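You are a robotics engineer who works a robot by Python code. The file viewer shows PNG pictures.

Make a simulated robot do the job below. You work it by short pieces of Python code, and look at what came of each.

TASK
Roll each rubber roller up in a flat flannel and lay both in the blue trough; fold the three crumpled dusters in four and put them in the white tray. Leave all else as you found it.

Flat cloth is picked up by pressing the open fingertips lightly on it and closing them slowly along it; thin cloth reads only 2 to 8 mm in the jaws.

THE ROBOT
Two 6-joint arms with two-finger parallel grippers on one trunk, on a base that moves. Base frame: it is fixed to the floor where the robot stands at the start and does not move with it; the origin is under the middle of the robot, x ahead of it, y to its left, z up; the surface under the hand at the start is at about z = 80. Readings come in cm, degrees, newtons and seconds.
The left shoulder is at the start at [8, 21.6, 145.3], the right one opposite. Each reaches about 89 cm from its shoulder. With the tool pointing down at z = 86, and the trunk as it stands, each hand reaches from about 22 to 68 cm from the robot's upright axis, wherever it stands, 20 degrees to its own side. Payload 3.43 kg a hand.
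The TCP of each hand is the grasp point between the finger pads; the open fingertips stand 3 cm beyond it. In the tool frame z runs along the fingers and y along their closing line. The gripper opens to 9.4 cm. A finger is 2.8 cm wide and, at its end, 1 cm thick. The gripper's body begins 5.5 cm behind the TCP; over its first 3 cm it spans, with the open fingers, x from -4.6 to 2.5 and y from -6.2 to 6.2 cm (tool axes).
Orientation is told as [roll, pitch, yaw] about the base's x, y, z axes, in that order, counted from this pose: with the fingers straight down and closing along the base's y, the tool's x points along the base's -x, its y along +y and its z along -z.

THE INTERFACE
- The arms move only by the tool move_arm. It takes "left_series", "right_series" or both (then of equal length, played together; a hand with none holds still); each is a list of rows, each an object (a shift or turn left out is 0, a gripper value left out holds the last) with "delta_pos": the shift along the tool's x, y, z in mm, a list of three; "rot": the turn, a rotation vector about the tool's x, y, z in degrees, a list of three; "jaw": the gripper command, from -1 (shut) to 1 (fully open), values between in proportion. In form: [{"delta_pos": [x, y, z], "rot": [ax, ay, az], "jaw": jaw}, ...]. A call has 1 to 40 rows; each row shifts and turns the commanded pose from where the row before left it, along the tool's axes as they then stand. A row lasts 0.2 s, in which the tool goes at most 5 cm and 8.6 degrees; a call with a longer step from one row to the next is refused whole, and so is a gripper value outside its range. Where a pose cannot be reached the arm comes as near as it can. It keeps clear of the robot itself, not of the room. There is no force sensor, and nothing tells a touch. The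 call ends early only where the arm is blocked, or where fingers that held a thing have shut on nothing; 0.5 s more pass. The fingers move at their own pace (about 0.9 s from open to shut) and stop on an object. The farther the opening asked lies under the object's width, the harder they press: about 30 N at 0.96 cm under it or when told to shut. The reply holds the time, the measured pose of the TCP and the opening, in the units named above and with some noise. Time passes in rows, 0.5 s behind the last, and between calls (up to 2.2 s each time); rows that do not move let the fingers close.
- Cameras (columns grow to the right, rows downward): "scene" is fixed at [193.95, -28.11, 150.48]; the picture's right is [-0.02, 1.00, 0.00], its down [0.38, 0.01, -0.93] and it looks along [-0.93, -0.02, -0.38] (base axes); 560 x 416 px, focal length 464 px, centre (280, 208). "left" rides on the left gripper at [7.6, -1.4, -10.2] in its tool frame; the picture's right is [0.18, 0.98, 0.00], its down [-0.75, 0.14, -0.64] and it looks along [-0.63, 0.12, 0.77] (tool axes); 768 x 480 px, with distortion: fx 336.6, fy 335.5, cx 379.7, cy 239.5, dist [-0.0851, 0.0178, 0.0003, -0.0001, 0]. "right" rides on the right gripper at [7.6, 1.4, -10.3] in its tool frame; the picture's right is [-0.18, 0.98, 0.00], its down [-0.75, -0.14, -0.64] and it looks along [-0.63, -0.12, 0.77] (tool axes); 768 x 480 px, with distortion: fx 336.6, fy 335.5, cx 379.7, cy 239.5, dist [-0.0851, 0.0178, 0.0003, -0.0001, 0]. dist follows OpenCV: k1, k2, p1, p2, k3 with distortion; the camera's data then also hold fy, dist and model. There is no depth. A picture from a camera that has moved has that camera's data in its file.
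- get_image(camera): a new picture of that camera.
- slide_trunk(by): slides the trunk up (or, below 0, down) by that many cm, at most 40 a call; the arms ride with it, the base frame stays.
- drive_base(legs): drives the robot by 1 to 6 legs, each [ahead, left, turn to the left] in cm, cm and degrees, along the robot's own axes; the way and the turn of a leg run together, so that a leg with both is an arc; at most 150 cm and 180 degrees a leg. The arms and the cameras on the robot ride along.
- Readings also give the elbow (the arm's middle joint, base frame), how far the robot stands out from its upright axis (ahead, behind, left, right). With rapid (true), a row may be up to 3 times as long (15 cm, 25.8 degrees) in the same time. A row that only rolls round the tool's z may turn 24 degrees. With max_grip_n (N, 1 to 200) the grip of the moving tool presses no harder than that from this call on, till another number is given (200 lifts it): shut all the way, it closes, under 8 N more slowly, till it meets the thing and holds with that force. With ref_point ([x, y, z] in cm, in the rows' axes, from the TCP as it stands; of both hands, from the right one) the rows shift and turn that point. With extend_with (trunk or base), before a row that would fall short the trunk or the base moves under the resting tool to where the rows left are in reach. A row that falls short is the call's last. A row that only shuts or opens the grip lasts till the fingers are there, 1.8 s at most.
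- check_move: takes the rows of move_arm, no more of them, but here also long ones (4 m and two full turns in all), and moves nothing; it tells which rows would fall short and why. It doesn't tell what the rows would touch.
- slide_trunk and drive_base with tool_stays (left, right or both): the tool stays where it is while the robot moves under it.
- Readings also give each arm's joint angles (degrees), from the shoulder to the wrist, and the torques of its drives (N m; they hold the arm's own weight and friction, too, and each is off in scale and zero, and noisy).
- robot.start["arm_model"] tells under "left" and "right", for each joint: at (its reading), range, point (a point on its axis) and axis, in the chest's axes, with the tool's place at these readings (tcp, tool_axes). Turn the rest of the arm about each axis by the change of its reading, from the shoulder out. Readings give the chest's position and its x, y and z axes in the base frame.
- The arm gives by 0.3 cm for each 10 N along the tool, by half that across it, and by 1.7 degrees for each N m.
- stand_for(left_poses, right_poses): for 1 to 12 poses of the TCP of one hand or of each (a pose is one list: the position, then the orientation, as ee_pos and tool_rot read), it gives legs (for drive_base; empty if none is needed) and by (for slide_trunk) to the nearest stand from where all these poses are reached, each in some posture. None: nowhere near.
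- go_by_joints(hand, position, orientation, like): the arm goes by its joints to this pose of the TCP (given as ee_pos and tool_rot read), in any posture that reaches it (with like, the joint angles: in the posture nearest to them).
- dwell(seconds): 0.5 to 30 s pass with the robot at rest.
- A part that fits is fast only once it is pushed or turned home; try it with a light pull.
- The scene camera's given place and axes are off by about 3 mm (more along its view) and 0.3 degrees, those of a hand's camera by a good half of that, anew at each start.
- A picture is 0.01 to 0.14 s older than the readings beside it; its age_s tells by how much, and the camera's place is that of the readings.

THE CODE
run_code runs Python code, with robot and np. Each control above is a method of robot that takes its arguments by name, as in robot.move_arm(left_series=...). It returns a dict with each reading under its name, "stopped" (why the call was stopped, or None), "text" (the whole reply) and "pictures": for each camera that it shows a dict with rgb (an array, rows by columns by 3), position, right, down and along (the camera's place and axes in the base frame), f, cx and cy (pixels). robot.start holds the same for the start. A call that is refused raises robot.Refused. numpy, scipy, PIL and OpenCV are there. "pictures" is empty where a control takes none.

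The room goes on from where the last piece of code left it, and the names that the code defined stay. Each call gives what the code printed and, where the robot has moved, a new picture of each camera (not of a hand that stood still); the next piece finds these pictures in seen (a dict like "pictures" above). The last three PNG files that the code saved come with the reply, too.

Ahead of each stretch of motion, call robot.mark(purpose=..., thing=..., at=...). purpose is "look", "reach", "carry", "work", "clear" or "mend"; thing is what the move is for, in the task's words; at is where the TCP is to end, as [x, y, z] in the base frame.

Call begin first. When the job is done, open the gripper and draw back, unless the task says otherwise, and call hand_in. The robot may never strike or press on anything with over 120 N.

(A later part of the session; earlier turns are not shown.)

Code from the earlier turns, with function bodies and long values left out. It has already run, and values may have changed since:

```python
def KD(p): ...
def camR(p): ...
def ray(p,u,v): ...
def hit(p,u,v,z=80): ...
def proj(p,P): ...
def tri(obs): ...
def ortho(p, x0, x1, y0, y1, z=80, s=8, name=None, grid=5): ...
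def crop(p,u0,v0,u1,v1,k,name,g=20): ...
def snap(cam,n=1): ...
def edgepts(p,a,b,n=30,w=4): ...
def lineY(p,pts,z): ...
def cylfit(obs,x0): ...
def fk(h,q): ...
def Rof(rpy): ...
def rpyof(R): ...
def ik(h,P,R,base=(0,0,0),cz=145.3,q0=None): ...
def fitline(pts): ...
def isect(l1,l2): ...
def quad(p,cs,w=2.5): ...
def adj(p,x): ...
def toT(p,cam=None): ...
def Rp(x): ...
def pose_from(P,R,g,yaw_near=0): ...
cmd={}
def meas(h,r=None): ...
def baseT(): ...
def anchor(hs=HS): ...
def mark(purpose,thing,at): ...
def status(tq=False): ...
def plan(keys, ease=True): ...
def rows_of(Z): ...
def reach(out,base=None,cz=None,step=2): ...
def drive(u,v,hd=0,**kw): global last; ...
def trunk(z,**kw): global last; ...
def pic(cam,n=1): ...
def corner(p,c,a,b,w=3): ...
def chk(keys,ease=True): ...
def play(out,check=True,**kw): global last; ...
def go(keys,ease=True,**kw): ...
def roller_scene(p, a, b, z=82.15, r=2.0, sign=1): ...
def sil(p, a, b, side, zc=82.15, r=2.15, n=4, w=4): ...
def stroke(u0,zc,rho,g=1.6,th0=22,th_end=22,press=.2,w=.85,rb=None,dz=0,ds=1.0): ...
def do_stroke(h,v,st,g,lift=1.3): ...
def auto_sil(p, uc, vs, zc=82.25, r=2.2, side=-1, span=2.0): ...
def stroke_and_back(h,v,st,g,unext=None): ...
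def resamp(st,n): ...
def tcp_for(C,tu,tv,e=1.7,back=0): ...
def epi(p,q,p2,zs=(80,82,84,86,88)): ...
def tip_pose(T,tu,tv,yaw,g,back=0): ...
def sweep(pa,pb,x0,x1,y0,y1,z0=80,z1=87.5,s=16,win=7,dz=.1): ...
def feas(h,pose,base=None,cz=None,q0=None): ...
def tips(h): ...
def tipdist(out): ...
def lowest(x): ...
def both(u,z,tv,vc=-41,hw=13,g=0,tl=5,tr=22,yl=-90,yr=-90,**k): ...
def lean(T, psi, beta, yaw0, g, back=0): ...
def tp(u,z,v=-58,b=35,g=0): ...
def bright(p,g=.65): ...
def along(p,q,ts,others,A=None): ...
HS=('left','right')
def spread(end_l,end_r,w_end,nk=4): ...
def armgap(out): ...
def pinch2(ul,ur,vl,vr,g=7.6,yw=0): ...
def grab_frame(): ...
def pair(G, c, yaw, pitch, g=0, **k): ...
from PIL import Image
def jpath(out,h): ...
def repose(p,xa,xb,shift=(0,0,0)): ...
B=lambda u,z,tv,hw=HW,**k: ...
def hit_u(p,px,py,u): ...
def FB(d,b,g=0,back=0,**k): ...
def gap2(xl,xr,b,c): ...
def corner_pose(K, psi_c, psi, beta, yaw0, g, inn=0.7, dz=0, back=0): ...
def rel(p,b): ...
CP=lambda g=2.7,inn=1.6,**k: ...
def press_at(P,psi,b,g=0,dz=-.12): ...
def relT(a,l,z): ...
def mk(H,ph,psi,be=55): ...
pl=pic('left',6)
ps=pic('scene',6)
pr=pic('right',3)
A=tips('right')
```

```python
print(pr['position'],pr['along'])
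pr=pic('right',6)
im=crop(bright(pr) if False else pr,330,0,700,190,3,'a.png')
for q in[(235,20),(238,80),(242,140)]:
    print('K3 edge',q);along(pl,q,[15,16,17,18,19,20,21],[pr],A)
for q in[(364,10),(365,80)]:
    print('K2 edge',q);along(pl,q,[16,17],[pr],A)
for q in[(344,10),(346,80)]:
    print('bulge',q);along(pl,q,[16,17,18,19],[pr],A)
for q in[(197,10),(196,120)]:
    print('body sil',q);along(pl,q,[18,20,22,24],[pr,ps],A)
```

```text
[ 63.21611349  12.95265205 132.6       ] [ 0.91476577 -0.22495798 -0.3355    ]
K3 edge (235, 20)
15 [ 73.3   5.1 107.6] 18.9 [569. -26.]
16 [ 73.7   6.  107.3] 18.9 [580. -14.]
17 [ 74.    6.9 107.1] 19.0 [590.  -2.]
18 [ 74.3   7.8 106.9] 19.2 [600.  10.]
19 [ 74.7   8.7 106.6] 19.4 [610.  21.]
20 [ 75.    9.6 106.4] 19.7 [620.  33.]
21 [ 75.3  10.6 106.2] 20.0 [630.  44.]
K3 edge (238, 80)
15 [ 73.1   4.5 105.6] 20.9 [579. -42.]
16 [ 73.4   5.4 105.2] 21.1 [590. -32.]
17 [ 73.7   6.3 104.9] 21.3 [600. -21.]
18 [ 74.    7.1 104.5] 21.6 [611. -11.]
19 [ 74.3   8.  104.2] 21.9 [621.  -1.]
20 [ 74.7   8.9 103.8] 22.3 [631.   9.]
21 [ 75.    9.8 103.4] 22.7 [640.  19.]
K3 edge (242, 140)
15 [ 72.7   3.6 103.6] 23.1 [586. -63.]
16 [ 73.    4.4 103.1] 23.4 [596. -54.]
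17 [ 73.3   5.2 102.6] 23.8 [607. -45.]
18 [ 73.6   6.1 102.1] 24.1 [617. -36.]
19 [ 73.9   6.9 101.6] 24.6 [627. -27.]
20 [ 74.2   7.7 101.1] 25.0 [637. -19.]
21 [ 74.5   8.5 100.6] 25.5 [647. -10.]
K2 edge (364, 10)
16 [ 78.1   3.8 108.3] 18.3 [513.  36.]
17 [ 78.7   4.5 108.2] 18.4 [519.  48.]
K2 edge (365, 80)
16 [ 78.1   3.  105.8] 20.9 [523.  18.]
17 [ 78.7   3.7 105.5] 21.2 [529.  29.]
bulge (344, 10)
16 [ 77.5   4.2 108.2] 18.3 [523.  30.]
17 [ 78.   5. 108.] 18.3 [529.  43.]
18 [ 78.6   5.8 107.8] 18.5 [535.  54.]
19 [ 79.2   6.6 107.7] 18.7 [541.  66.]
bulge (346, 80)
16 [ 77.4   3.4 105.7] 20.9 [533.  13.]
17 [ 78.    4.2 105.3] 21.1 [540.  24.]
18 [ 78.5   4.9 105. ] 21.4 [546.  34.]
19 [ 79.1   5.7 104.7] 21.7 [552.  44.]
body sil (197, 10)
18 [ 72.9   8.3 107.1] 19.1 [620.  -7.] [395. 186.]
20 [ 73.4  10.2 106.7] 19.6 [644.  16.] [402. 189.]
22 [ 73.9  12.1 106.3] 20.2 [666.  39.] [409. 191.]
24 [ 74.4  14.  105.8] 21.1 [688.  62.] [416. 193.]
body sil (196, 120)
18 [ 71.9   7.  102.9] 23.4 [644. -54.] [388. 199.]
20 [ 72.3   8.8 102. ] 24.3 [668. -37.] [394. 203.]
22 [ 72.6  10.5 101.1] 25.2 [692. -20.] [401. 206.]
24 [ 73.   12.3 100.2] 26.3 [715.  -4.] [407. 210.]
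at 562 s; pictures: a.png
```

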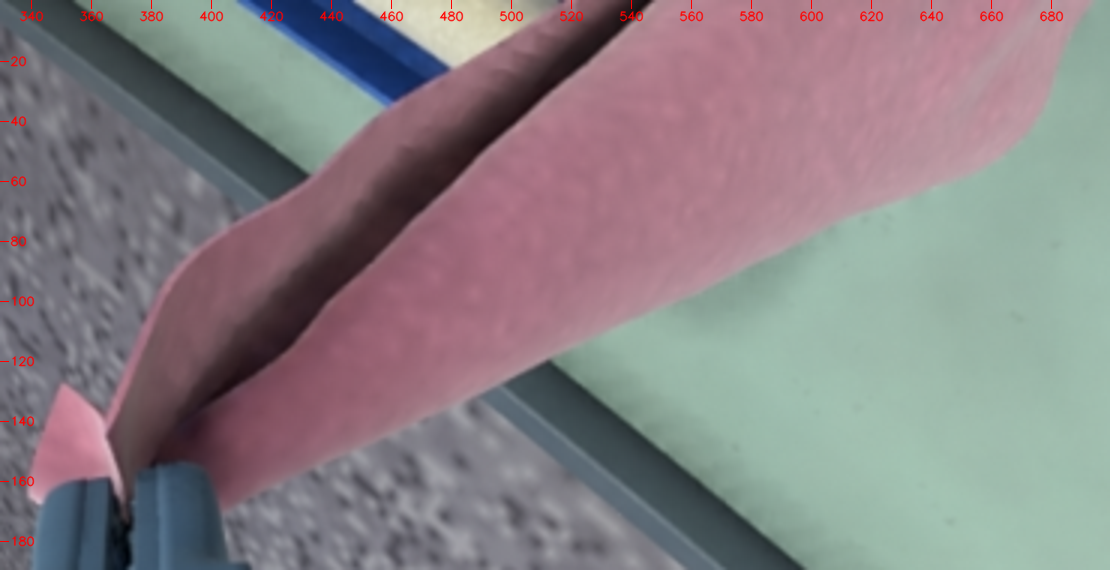

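```python
print([ (j['range']) for j in robot.start['arm_model']['left']['joints']] if 'joints' in robot.start['arm_model']['left'] else robot.start['arm_model']['left'])
keys=[dict(l=lean([73.3,-1.5,102.3],38,85,-135,2.6),v=2),dict(l=lean([69.3,1.5,102.3],15,85,-65,2.6),v=2),dict(l=lean([68.7,4.3,102.3],-4,85,0,2.6),v=2)]
out=plan(keys);print(len(out['left']),armgap(out));jpath({'left':out['left'][::3]},'left');print(chk(keys)['text'])
for q in[(280,186),(285,220),(288,245)]:
    print('D edge',q);along(pl,q,[17,19,21,23],[ps],A)
```

```text
{'at': [-19.6, 20.52, 0.0, 85.27, 0.02, -105.74, 19.66], 'range': [[-107.0, 107.0], [-66.0, 124.0], [0.0, 0.0], [2.0, 147.0], [-164.0, 164.0], [-115.0, 115.0], [-172.0, 172.0]], 'point': [[7.97, 21.57, 10.21], [7.97, 21.57, 0.02], [11.56, 20.29, -10.16], [23.21, 16.15, -32.62], [33.37, 12.53, -33.42], [52.94, 5.56, -27.53], [52.95, 5.55, -34.53]], 'axis': [[-0.0002, 0.0001, 1.0], [-0.3355, -0.942, 0.0], [0.0, 0.0, 0.0], [-0.3355, -0.942, 0.0], [-0.9064, 0.3228, -0.2723], [-0.3356, -0.942, 0.0003], [-0.0009, 0.0007, 1.0]], 'slides': [False, False, False, False, False, False, False], 'tcp': [52.96, 5.54, -48.03], 'tool_axes': [[-1.0, -0.001, -0.0009], [-0.001, 1.0, -0.0007], [0.0009, -0.0007, -1.0]]}
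27 [6.5, 8.1, 9.8, 11.3, 12.8, 14.4, 15.9, 17.0, 17.7, 18.1, 18.4, 18.6, 18.6, 18.7]
[-40.  27.   0.  50. -85. -90. -78.] 0.0
[-42.  21.   0.  60. -85. -87. -65.] 0.0
[-44.  15.   0.  69. -86. -84. -47.] 0.0
[-45.   8.   0.  79. -85. -78. -28.] 0.0
[-44.  -0.   0.  89. -85. -69.  -6.] 0.0
[-41.  -8.   0.  96. -85. -58.  17.] 0.0
[-37. -13.   0. 101. -84. -48.  37.] 0.0
[-31. -17.   0. 104. -83. -34.  58.] 0.0
[-24. -19.   0. 106. -83. -23.  77.] 0.0
every row is in reach
D edge (280, 186)
17 [ 74.3   3.5 100.8] 25.7 [376. 209.]
19 [75.   5.  99.6] 26.6 [381. 214.]
21 [75.7  6.4 98.4] 27.7 [386. 219.]
23 [76.4  7.8 97.1] 28.9 [391. 224.]
D edge (285, 220)
17 [74.1  2.5 99.5] 27.1 [372. 212.]
19 [74.7  3.8 98.1] 28.2 [376. 218.]
21 [75.4  5.1 96.8] 29.4 [381. 224.]
23 [76.1  6.4 95.4] 30.6 [385. 229.]
D edge (288, 245)
17 [73.8  1.6 98.6] 28.2 [368. 215.]
19 [74.4  2.9 97.2] 29.3 [372. 221.]
21 [75.1  4.1 95.7] 30.6 [377. 226.]
23 [75.7  5.3 94.3] 31.9 [381. 232.]
at 562 s; pictures: scene
```

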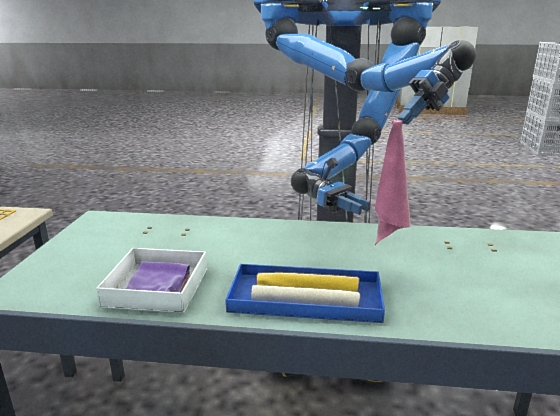

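```python
mark('reach','second corner of the pink duster',[71.8,4.2,102.3])
go(keys);status()
pl=pic('left',5);ps=pic('scene',4)
crop(pl,240,0,520,280,4,'b.png')
crop(ps,320,110,440,280,6,'c.png',g=10)
print(pl['position'])
```

```text
l meas [65.74, 4.49, 102.53, -5.92, -84.69, -4.1, 2.54] err [0.02, -0.02, -0.03, 0.01, 0.1, -0.1]
r meas [74.64, 9.82, 127.94, -40.33, -29.36, 27.93, 0.19] err [-0.01, -0.04, 0.01, 0.12, 0.03, -0.07]
t 567.4 base [16.3 -7.4  0.2] cz 145.3 stopped None
[54.94965087  3.84660484 95.85      ]
at 567 s; pictures: scene, left, b.png, c.png
```

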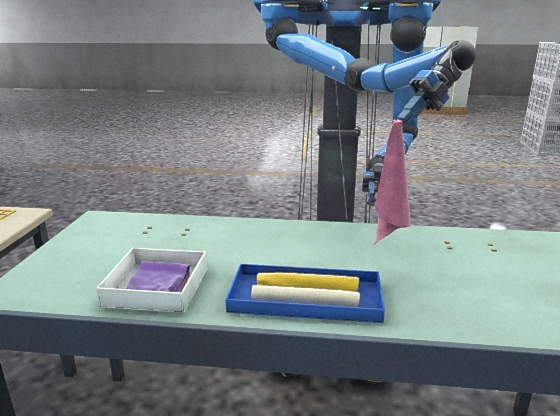

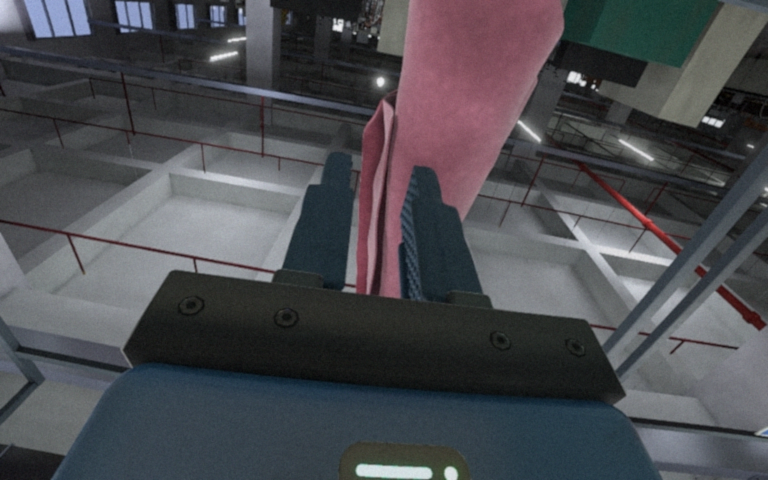

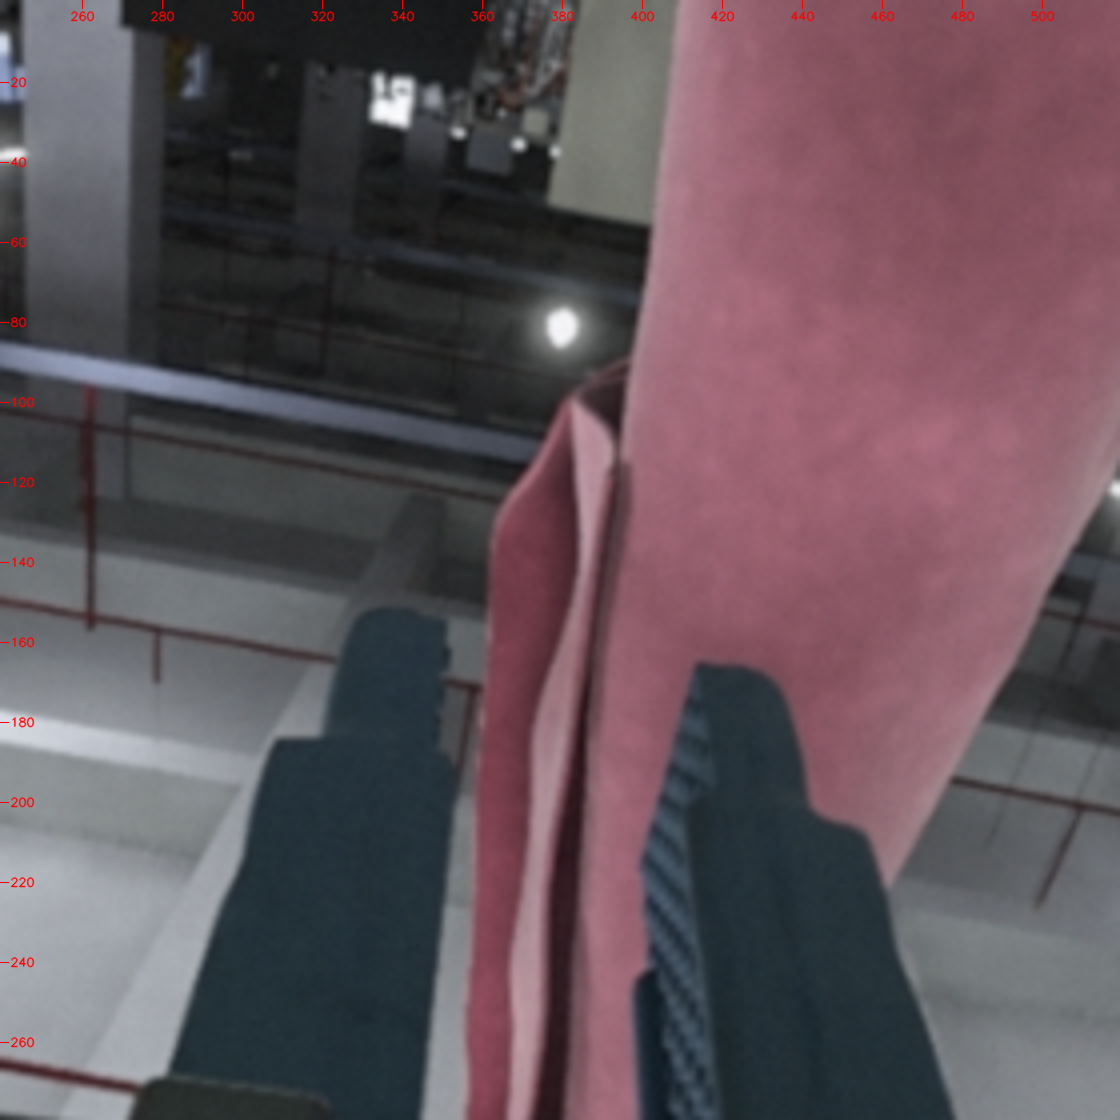

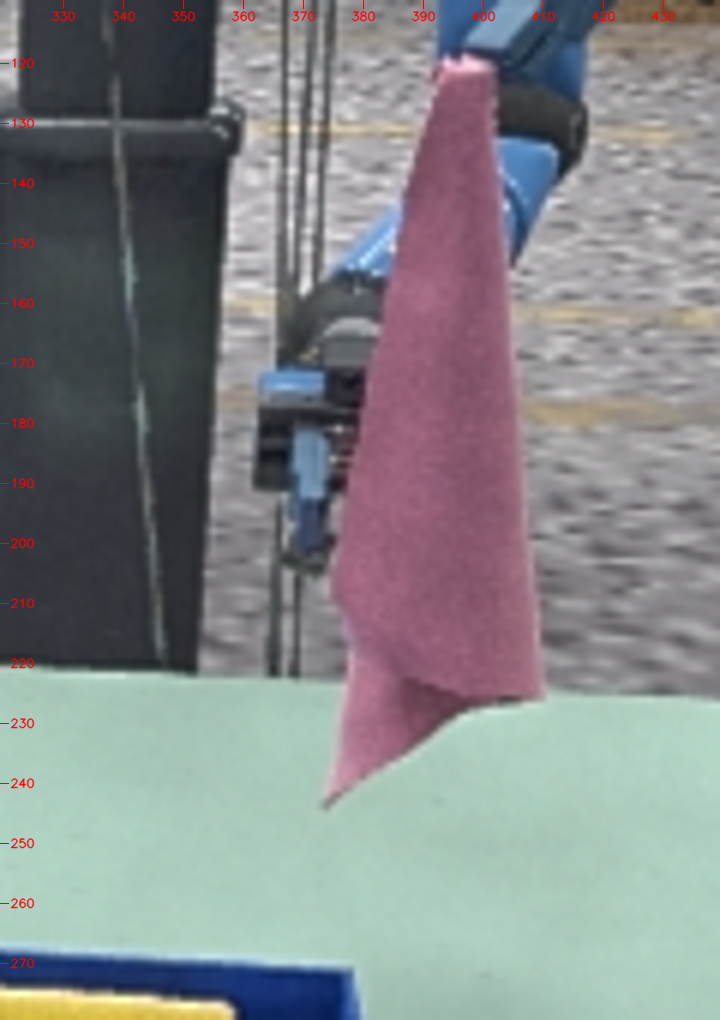

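```python
o=np.array([68.43,-8.677,111.03])
for nm,P1,t1 in[('corner',[74.4,8.5,96.9],23),('e140',[74.5,8.5,100.6],21),('e80',[75,9.8,103.4],21),('e20',[75.3,10.6,106.2],21)]:
    d=(np.array(P1)-o)/t1
    for t in np.arange(14.5,18.1,.5):
        P=o+t*d;print(nm,t,P.round(2),proj(pl,P).round(1))
crop(pl,350,80,430,290,5,'b.png',g=10)
R=Rp(cmd['left']);c=cmd['left'][:3]
for y in(-1.27,1.27):
    for x in(-1.4,1.4):
        P=c+R@[x,y,3];print(x,y,P.round(2),proj(pl,P).round(1))
```

```text
corner 14.5 [ 72.19   2.15 102.12] [344.3 146.3]
corner 15.0 [ 72.32   2.53 101.81] [352.4 141.3]
corner 15.5 [ 72.45   2.9  101.51] [360.5 136.3]
corner 16.0 [ 72.58   3.27 101.2 ] [368.6 131.3]
corner 16.5 [ 72.71   3.65 100.89] [376.8 126.3]
corner 17.0 [ 72.84   4.02 100.59] [385.  121.3]
corner 17.5 [ 72.97   4.39 100.28] [393.2 116.3]
corner 18.0 [73.1   4.77 99.97] [401.5 111.3]
e140 14.5 [ 72.62   3.18 103.83] [359.5 175.9]
e140 15.0 [ 72.77   3.59 103.58] [367.5 172.2]
e140 15.5 [ 72.91   4.   103.33] [375.5 168.6]
e140 16.0 [ 73.05   4.41 103.08] [383.5 165. ]
e140 16.5 [ 73.2    4.82 102.84] [391.5 161.4]
e140 17.0 [ 73.34   5.23 102.59] [399.5 157.8]
e140 17.5 [ 73.49   5.64 102.34] [407.5 154.3]
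e140 18.0 [ 73.63   6.05 102.09] [415.4 150.7]
e80 14.5 [ 72.97   4.08 105.76] [369.9 205.2]
e80 15.0 [ 73.12   4.52 105.58] [377.7 202.7]
e80 15.5 [ 73.28   4.96 105.4 ] [385.4 200.3]
e80 16.0 [ 73.44   5.4  105.22] [393.1 197.9]
e80 16.5 [ 73.59   5.84 105.04] [400.8 195.5]
e80 17.0 [ 73.75   6.28 104.85] [408.4 193.1]
e80 17.5 [ 73.9    6.72 104.67] [416.  190.8]
e80 18.0 [ 74.06   7.16 104.49] [423.5 188.4]
e20 14.5 [ 73.17   4.63 107.7 ] [373.6 231. ]
e20 15.0 [ 73.34   5.09 107.58] [381.  229.5]
e20 15.5 [ 73.5    5.55 107.46] [388.4 228. ]
e20 16.0 [ 73.66   6.01 107.35] [395.7 226.5]
e20 16.5 [ 73.83   6.47 107.24] [402.9 225. ]
e20 17.0 [ 73.99   6.93 107.12] [410.1 223.5]
e20 17.5 [ 74.16   7.39 107.  ] [417.1 222.1]
e20 18.0 [ 74.32   7.85 106.89] [424.2 220.6]
-1.4 -1.27 [ 68.73   3.02 103.69] [347.9 206. ]
1.4 -1.27 [ 68.49   3.04 100.91] [356.3 151.6]
-1.4 1.27 [ 68.91   5.56 103.69] [400.9 214.1]
1.4 1.27 [ 68.67   5.58 100.91] [415.4 161.7]
at 567 s; pictures: b.png
```

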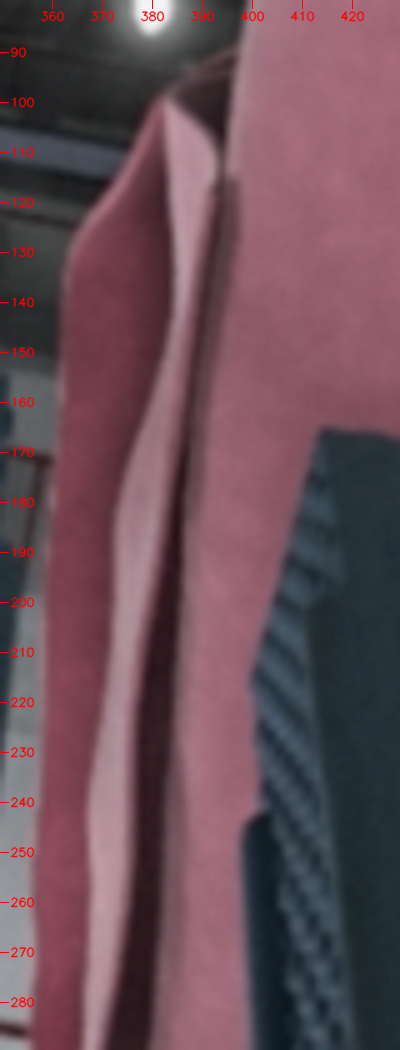

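```python
def padpose(P,psi,g=2.6,beta=85,yaw0=0):
    a=np.radians(psi);n=np.array([-np.sin(a),np.cos(a),0]);return lean(np.array(P)-(g/2-.03)*n,psi,beta,yaw0,g)
keys=[dict(l=padpose([72.2,4.76,101.9],13),v=1.3),dict(l=padpose([73.85,4.66,101.9],16),n=3)]
mark('reach','second corner of the pink duster',keys[-1]['l'][:3])
go(keys);status()
pl=pic('left',5)
crop(pl,300,80,480,290,5,'b.png',g=10)
```

```text
l meas [71.39, 2.59, 102.13, 23.28, -81.75, 15.96, 2.54] err [0.06, -0.02, -0.03, -0.15, -0.04, -0.04]
r meas [74.69, 9.81, 127.92, -40.37, -29.29, 27.98, 0.19] err [0.04, -0.05, -0.01, 0.08, 0.1, -0.02]
t 569.0 base [16.4 -7.4  0.2] cz 145.3 stopped None
at 569 s; pictures: scene, left, b.png
```

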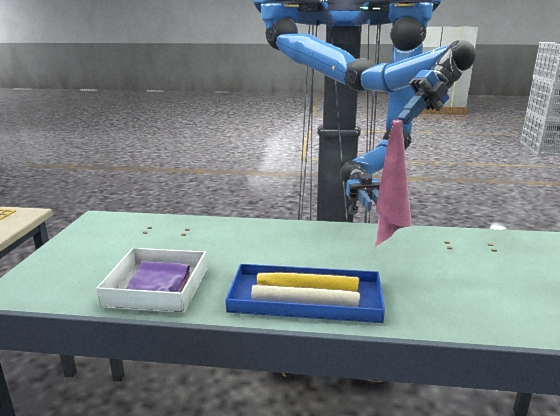

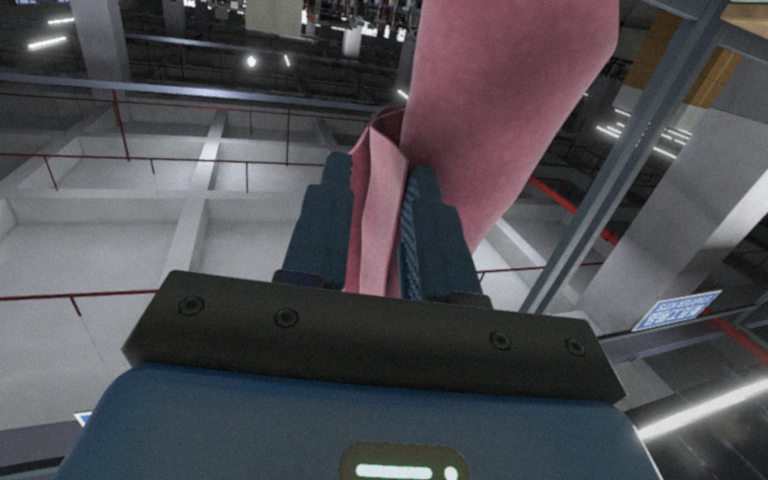

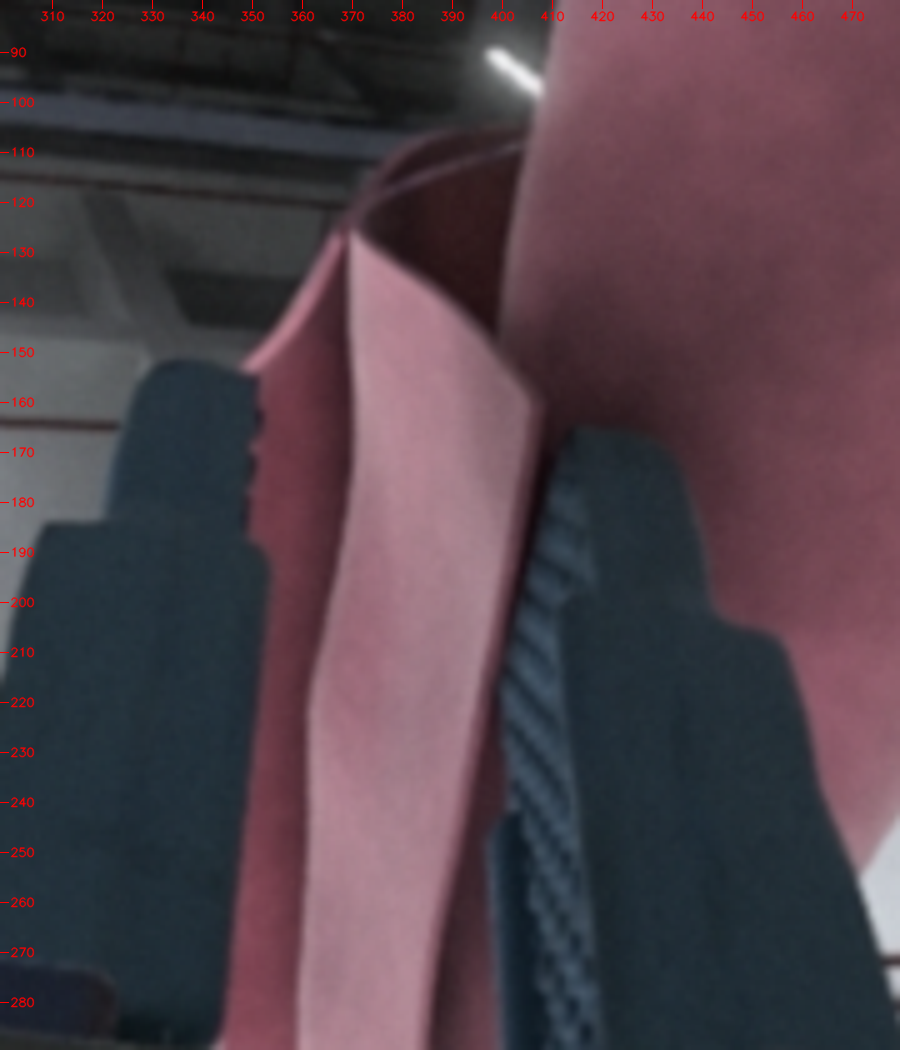

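```python
print(proj(pl,[72.95,4.35,100.3]),proj(pl,[73.08,4.48,103.05]))
def tool(h,P): return ((np.array(P)-cmd[h][:3])@Rp(cmd[h])).round(2)
for z in(100.2,100.35,100.5):
    P=hit(pl,407,160,z);print(P.round(2),tool('left',P),np.linalg.norm(P-A))
ps=pic('scene',4);crop(ps,340,160,430,260,9,'c.png',g=10)
```

```text
[418.78944012 163.93138287] [405.15708472 219.27119279]
[ 73.03   3.83 100.2 ] [1.78 0.7  2.14] 26.30204624401243
[ 73.4    4.01 100.35] [1.6  0.77 2.53] 26.08789275065878
[ 73.77   4.19 100.5 ] [1.41 0.84 2.92] 25.87931220244898
at 569 s; pictures: c.png
```

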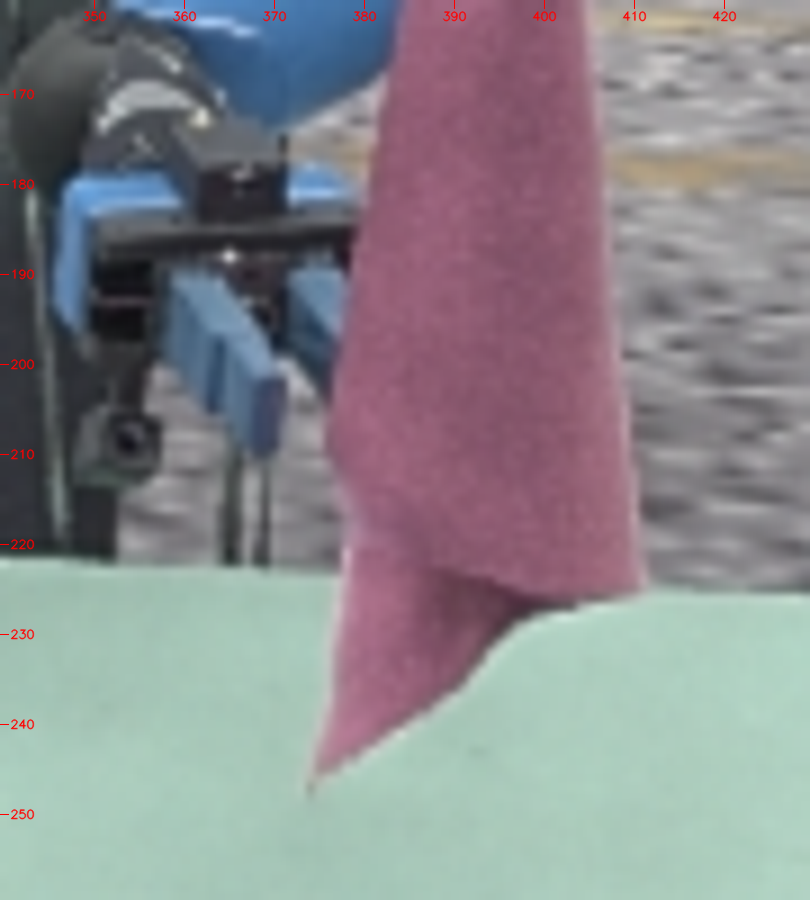

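```python
go([dict(l=padpose([75.35,3.95,101.75],10),n=3)]);status()
pl=pic('left',5)
crop(pl,300,80,480,290,5,'b.png',g=10)
```

```text
l meas [72.66, 2.25, 102.04, 14.76, -83.71, 10.03, 2.54] err [0.03, 0.07, 0.03, -0.0, -0.0, 0.03]
r meas [74.67, 9.83, 127.93, -40.37, -29.29, 27.98, 0.19] err [0.02, -0.03, 0.0, 0.08, 0.1, -0.02]
t 570.4 base [16.3 -7.4  0.2] cz 145.3 stopped None
at 571 s; pictures: scene, left, b.png
```

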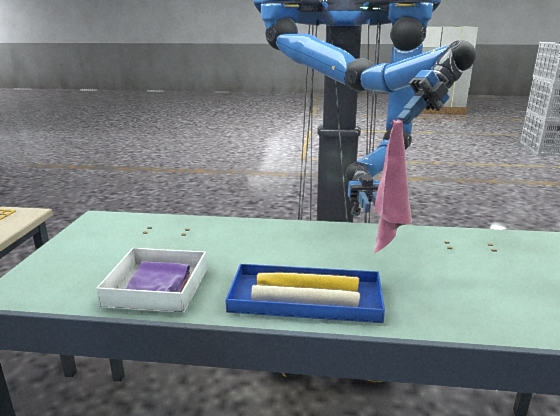

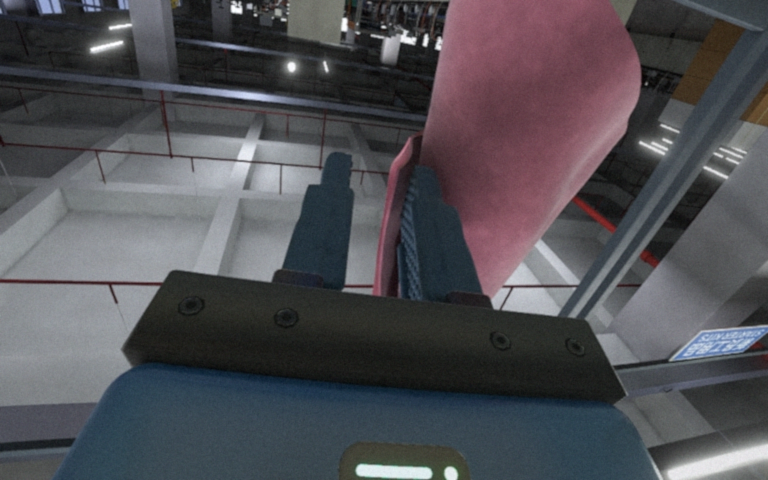

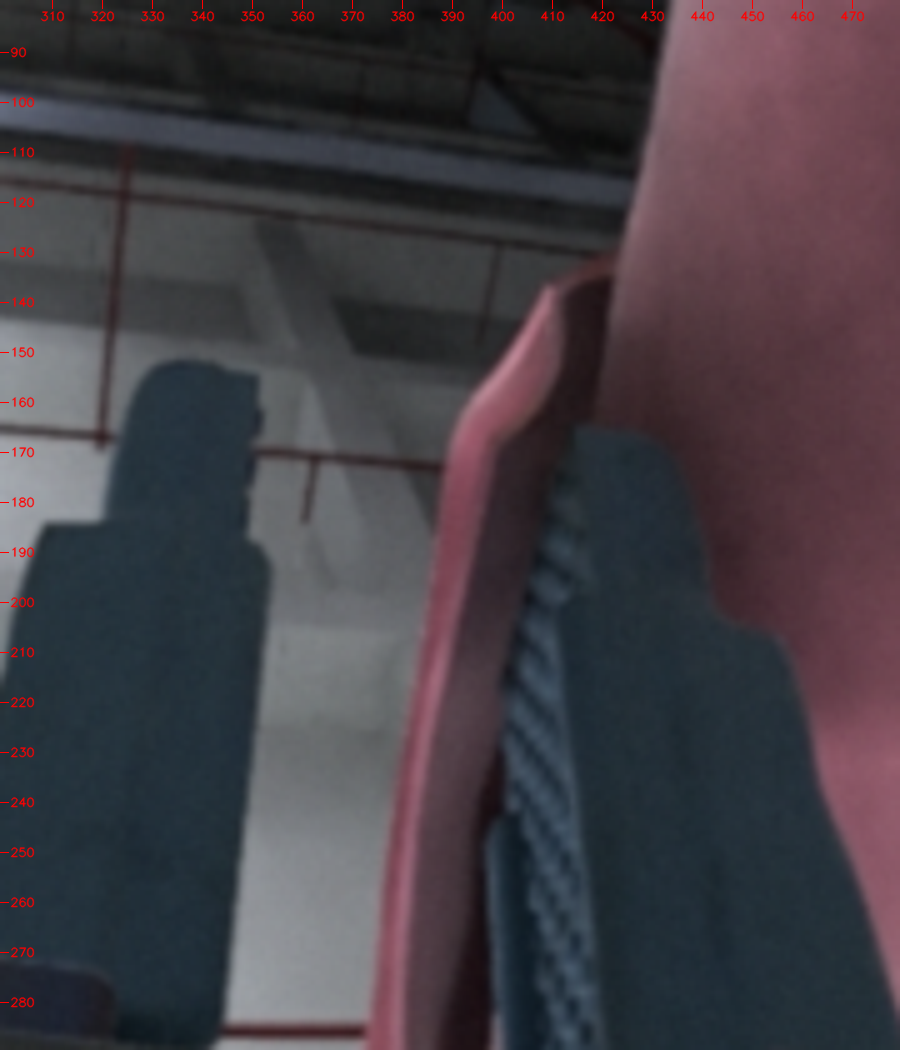

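```python
pl=pic('left',10);ps=pic('scene',5);pr=pic('right',4)
q=dict(pl);q['rgb']=(255*(pl['rgb']/255.)**.6).astype(np.uint8)
crop(q,360,110,450,300,6,'b.png',g=10)
for z in(100.1,100.3,100.5,101,101.5):
    P=hit(pl,398,168,z);print(P.round(2),tool('left',P),np.linalg.norm(P-A).round(2),proj(ps,P).round(1))
crop(ps,340,160,430,260,9,'c.png',g=10)
crop(pr,330,0,700,190,3,'a.png')
```

```text
[ 73.57   2.72 100.1 ] [1.82 0.37 1.18] 26.54 [372.4 209.8]
[ 74.04   2.88 100.3 ] [1.57 0.44 1.66] 26.28 [373.2 209.9]
[ 74.52   3.04 100.5 ] [1.33 0.52 2.14] 26.02 [373.9 209.9]
[ 75.71   3.44 101.  ] [0.72 0.71 3.33] 25.41 [375.8 209.9]
[ 76.9    3.84 101.5 ] [0.12 0.89 4.52] 24.87 [377.7 210. ]
at 571 s; pictures: b.png, c.png, a.png
```

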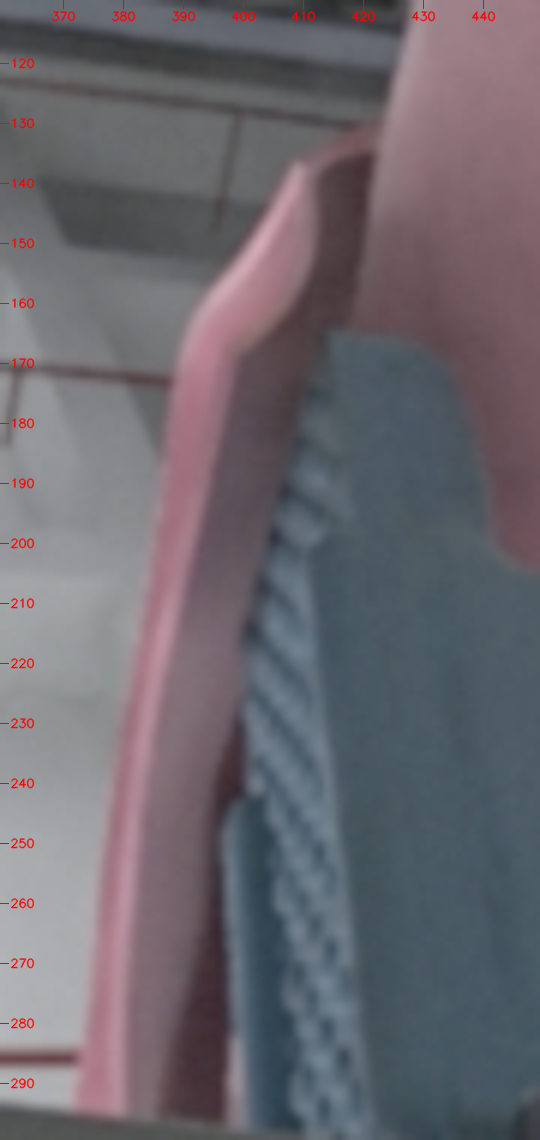

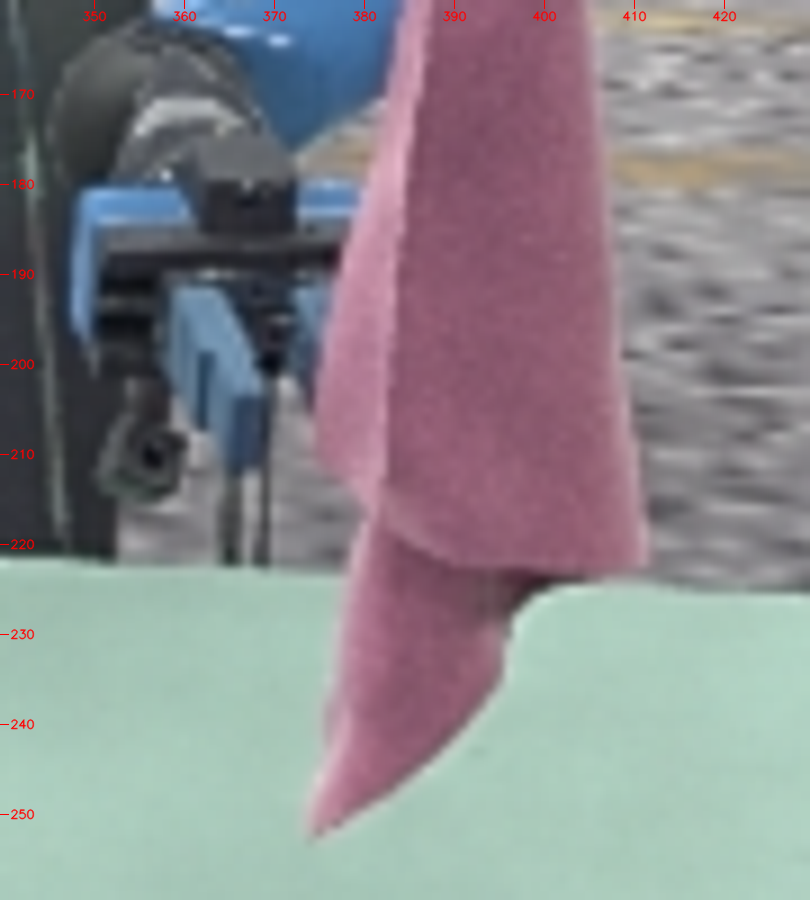

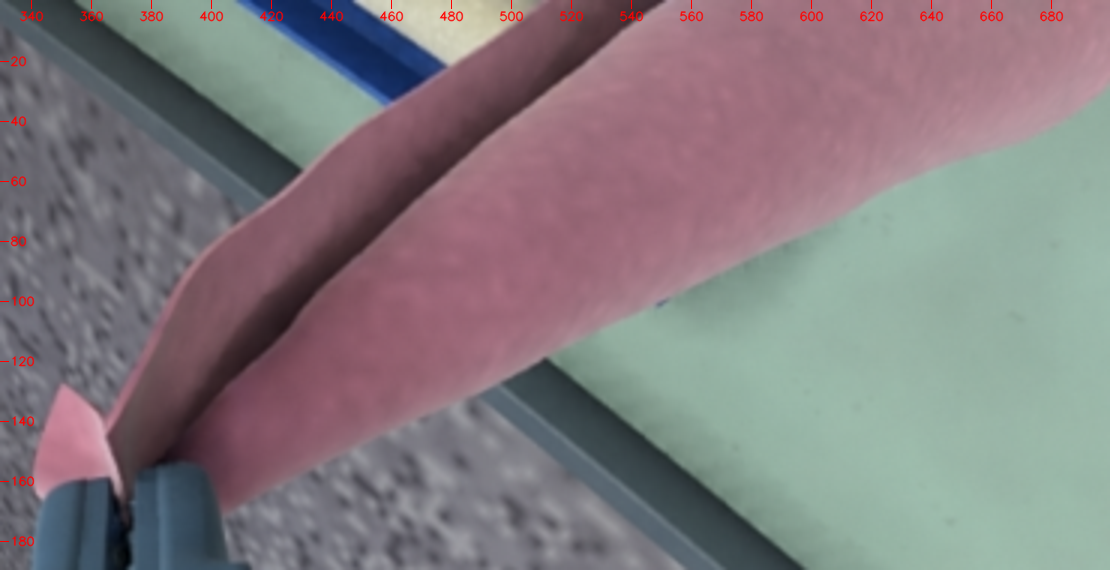

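```python
T0=tips('left');f=np.array([np.cos(np.radians(10)),np.sin(np.radians(10)),0])
go([dict(l=lean(T0+.8*f+[0,0,-.1],10,85,0,0),n=5)],ease=False);status()
pl=pic('left',5)
q=dict(pl);q['rgb']=(255*(pl['rgb']/255.)**.7).astype(np.uint8)
crop(q,300,80,480,290,5,'b.png',g=10)
ps=pic('scene',5);crop(ps,330,110,440,270,6,'c.png',g=10)
print(np.linalg.norm(tips('left')-tips('right')))
```

```text
l meas [73.45, 2.36, 101.86, 14.89, -83.59, 10.15, 0.19] err [0.03, 0.04, -0.05, 0.13, 0.12, 0.15]
r meas [74.66, 9.81, 127.93, -40.37, -29.29, 27.98, 0.19] err [0.02, -0.05, 0.0, 0.08, 0.1, -0.02]
t 572.2 base [16.3 -7.4  0.2] cz 145.3 stopped None
24.89367357300834
at 573 s; pictures: scene, left, b.png, c.png
```

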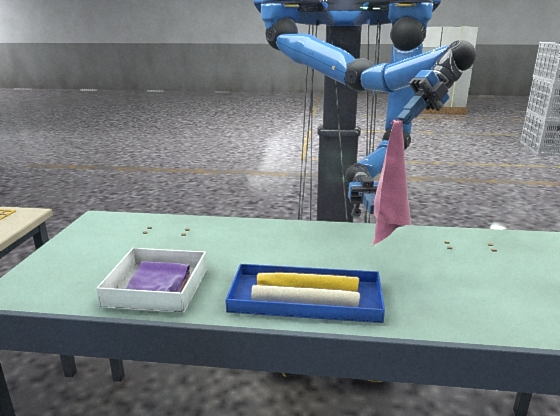

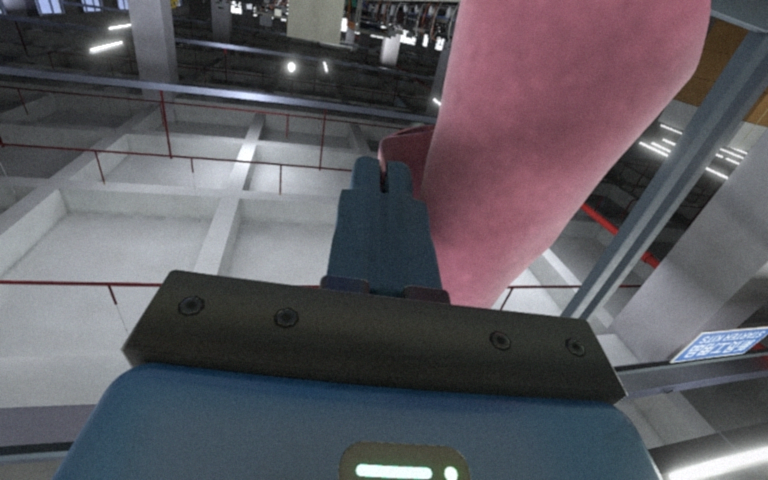

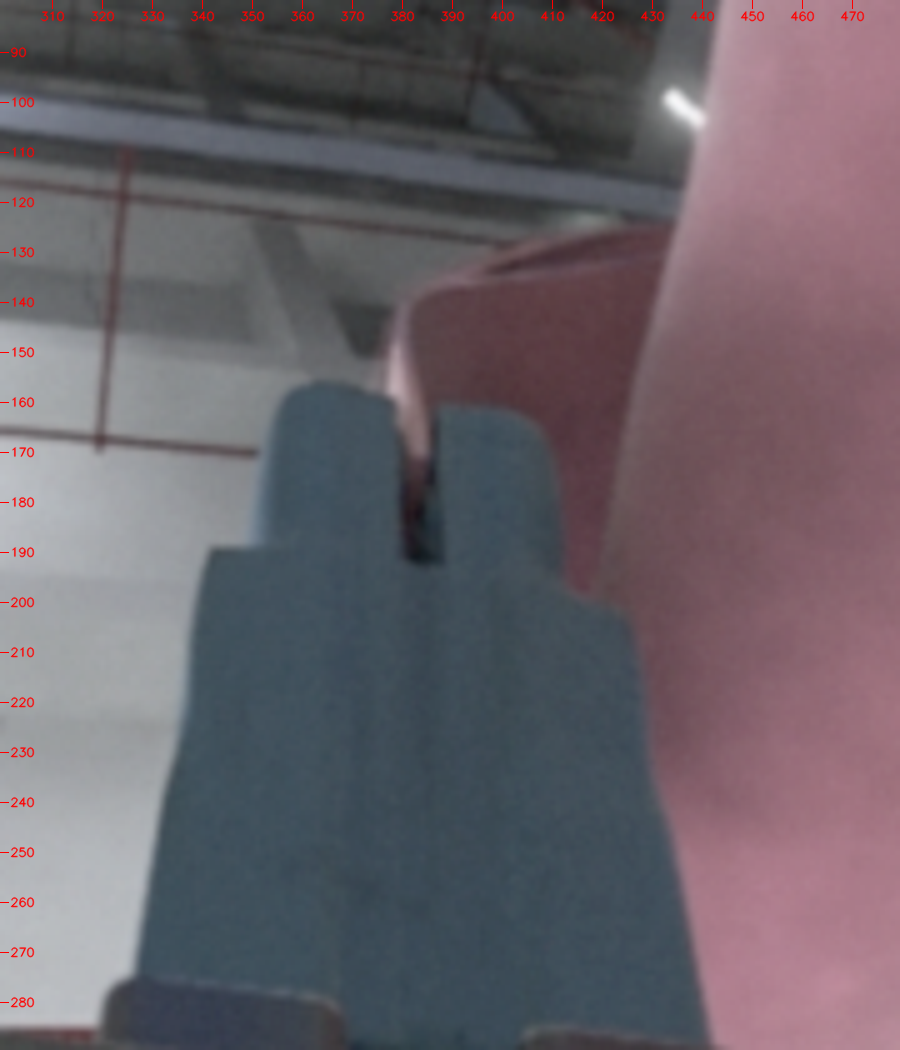

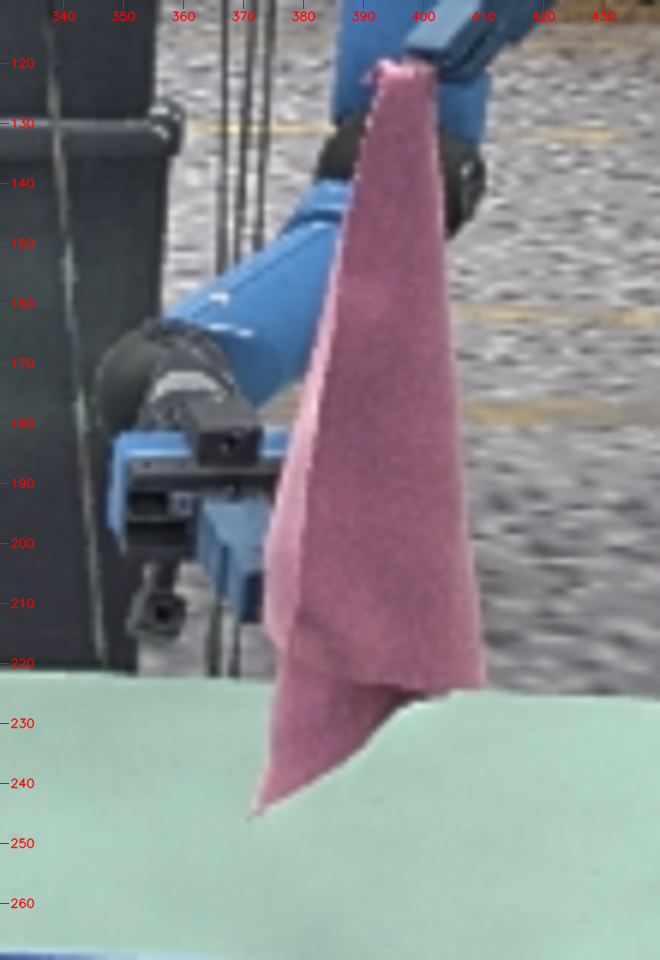

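```python
HW=12.5;VC=4.0
B=lambda u,z,tv,hw=None,**k:both(u,z,tv,vc=VC,hw=HW if hw is None else hw,tl=-12,tr=2,yl=-90,yr=-90,**k)
keys=[dict(l=lean([68,4.5,105.5],2,76,-15,0),r=lean([75,3.5,124],-42,48,42,0),v=2.5),
      dict(l=lean([62.5,11,110],-8,60,-44,0),r=lean([71,-3,120],-20,45,-20,0),v=2.5),
      dict(l=tip_pose([61,15.3,112.3],-12,-46,-78,0),r=tip_pose([65,-7,115],-3,-42,-72,0),v=2.5),
      B(62,112,-40,v=2)]
out=plan(keys);print(len(out['left']),armgap(out));print(tipdist(out))
for h in HS: jpath({h:out[h][::3]},h)
print(chk(keys)['text'])
```

```text
21 [16.6, 15.4, 9.3, 6.3, 5.5, 5.2, 5.0, 5.8, 8.0, 10.2, 12.4]
[24.89367357 23.88137207 22.70860733 21.58029732 20.6141128  19.80530232
 19.12279827 18.62695443 18.35185866 18.30639992 18.46858294 18.78724928
 19.18984106 19.63809239 20.23108901 21.01230831 21.92020199 22.8162223
 23.63465668 24.42498598 25.        ]
[-28.  -4.   0.  91. -85. -38.  88.] 0.0
[-28. -13.   0. 108. -66. -36.  60.] 0.0
[-25. -21.   0. 122. -43. -37.  26.] 0.0
[-15. -26.   0. 134. -15. -42. -16.] 0.0
[ -1. -25.   0. 141.   7. -57. -51.] 0.0
[ 11. -19.   0. 146.  18. -78. -74.] 0.07
[ 16. -11.   0. 146.  22. -94. -89.] 0.0
[ -51.   66.    0.   43.  -54. -114.    2.] 0.0
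[ -50.   56.    0.   64.  -55. -114.   12.] 0.18
[ -49.   46.    0.   81.  -53. -113.   26.] 0.0
[ -47.   37.    0.   97.  -49. -111.   42.] 0.0
[ -45.   28.    0.  110.  -43. -110.   60.] 0.0
[ -44.   18.    0.  122.  -35. -108.   82.] 0.0
[ -42.    8.    0.  131.  -28. -104.  105.] 0.0
every row is in reach
at 573 s; pictures: scene
```

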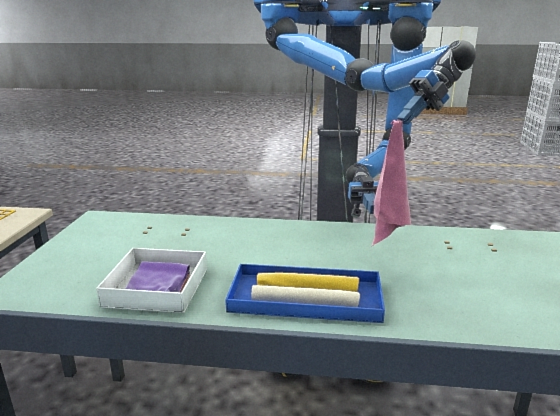

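```python
keys=[dict(l=lean([68.5,4.5,105.5],2,76,-15,0),r=lean([75.5,3.5,124],-42,48,42,0),v=2.5),
      dict(l=lean([64,11.5,110],-8,58,-44,0),r=lean([72,-3.5,120],-20,45,-20,0),v=2.5),
      dict(l=tip_pose([62.5,15.3,112.3],-12,-44,-78,0),r=tip_pose([66,-7,115],-3,-42,-72,0),v=2.5),
      B(62,112,-39,v=2)]
print(armgap(plan(keys)))
mark('work','pink duster: spread it by two corners',keys[-1]['l'][:3])
go(keys);status(True)
ps=pic('scene',5);crop(ps,300,130,460,290,6,'c.png',g=10)
```

```text
[16.6, 15.5, 9.6, 6.4, 5.5, 5.3, 5.3, 6.1, 7.8, 10.2, 12.4]
l meas [60.1, 17.01, 114.27, -11.65, -38.94, -89.79, 0.19] err [-0.03, -0.06, -0.0, 0.35, 0.06, 0.21] tq [-0.15, 3.43, 0.69, 8.98, 0.17, 1.23, 0.08]
r meas [60.14, -8.59, 114.35, 1.92, -38.99, -90.04, 0.19] err [0.03, 0.01, 0.02, -0.08, 0.01, -0.04] tq [-0.32, 8.41, 0.29, 6.42, -0.55, 0.52, -0.14]
t 577.9 base [16.3 -7.4  0.2] cz 145.3 stopped None
at 581 s; pictures: scene, right, left, c.png
```

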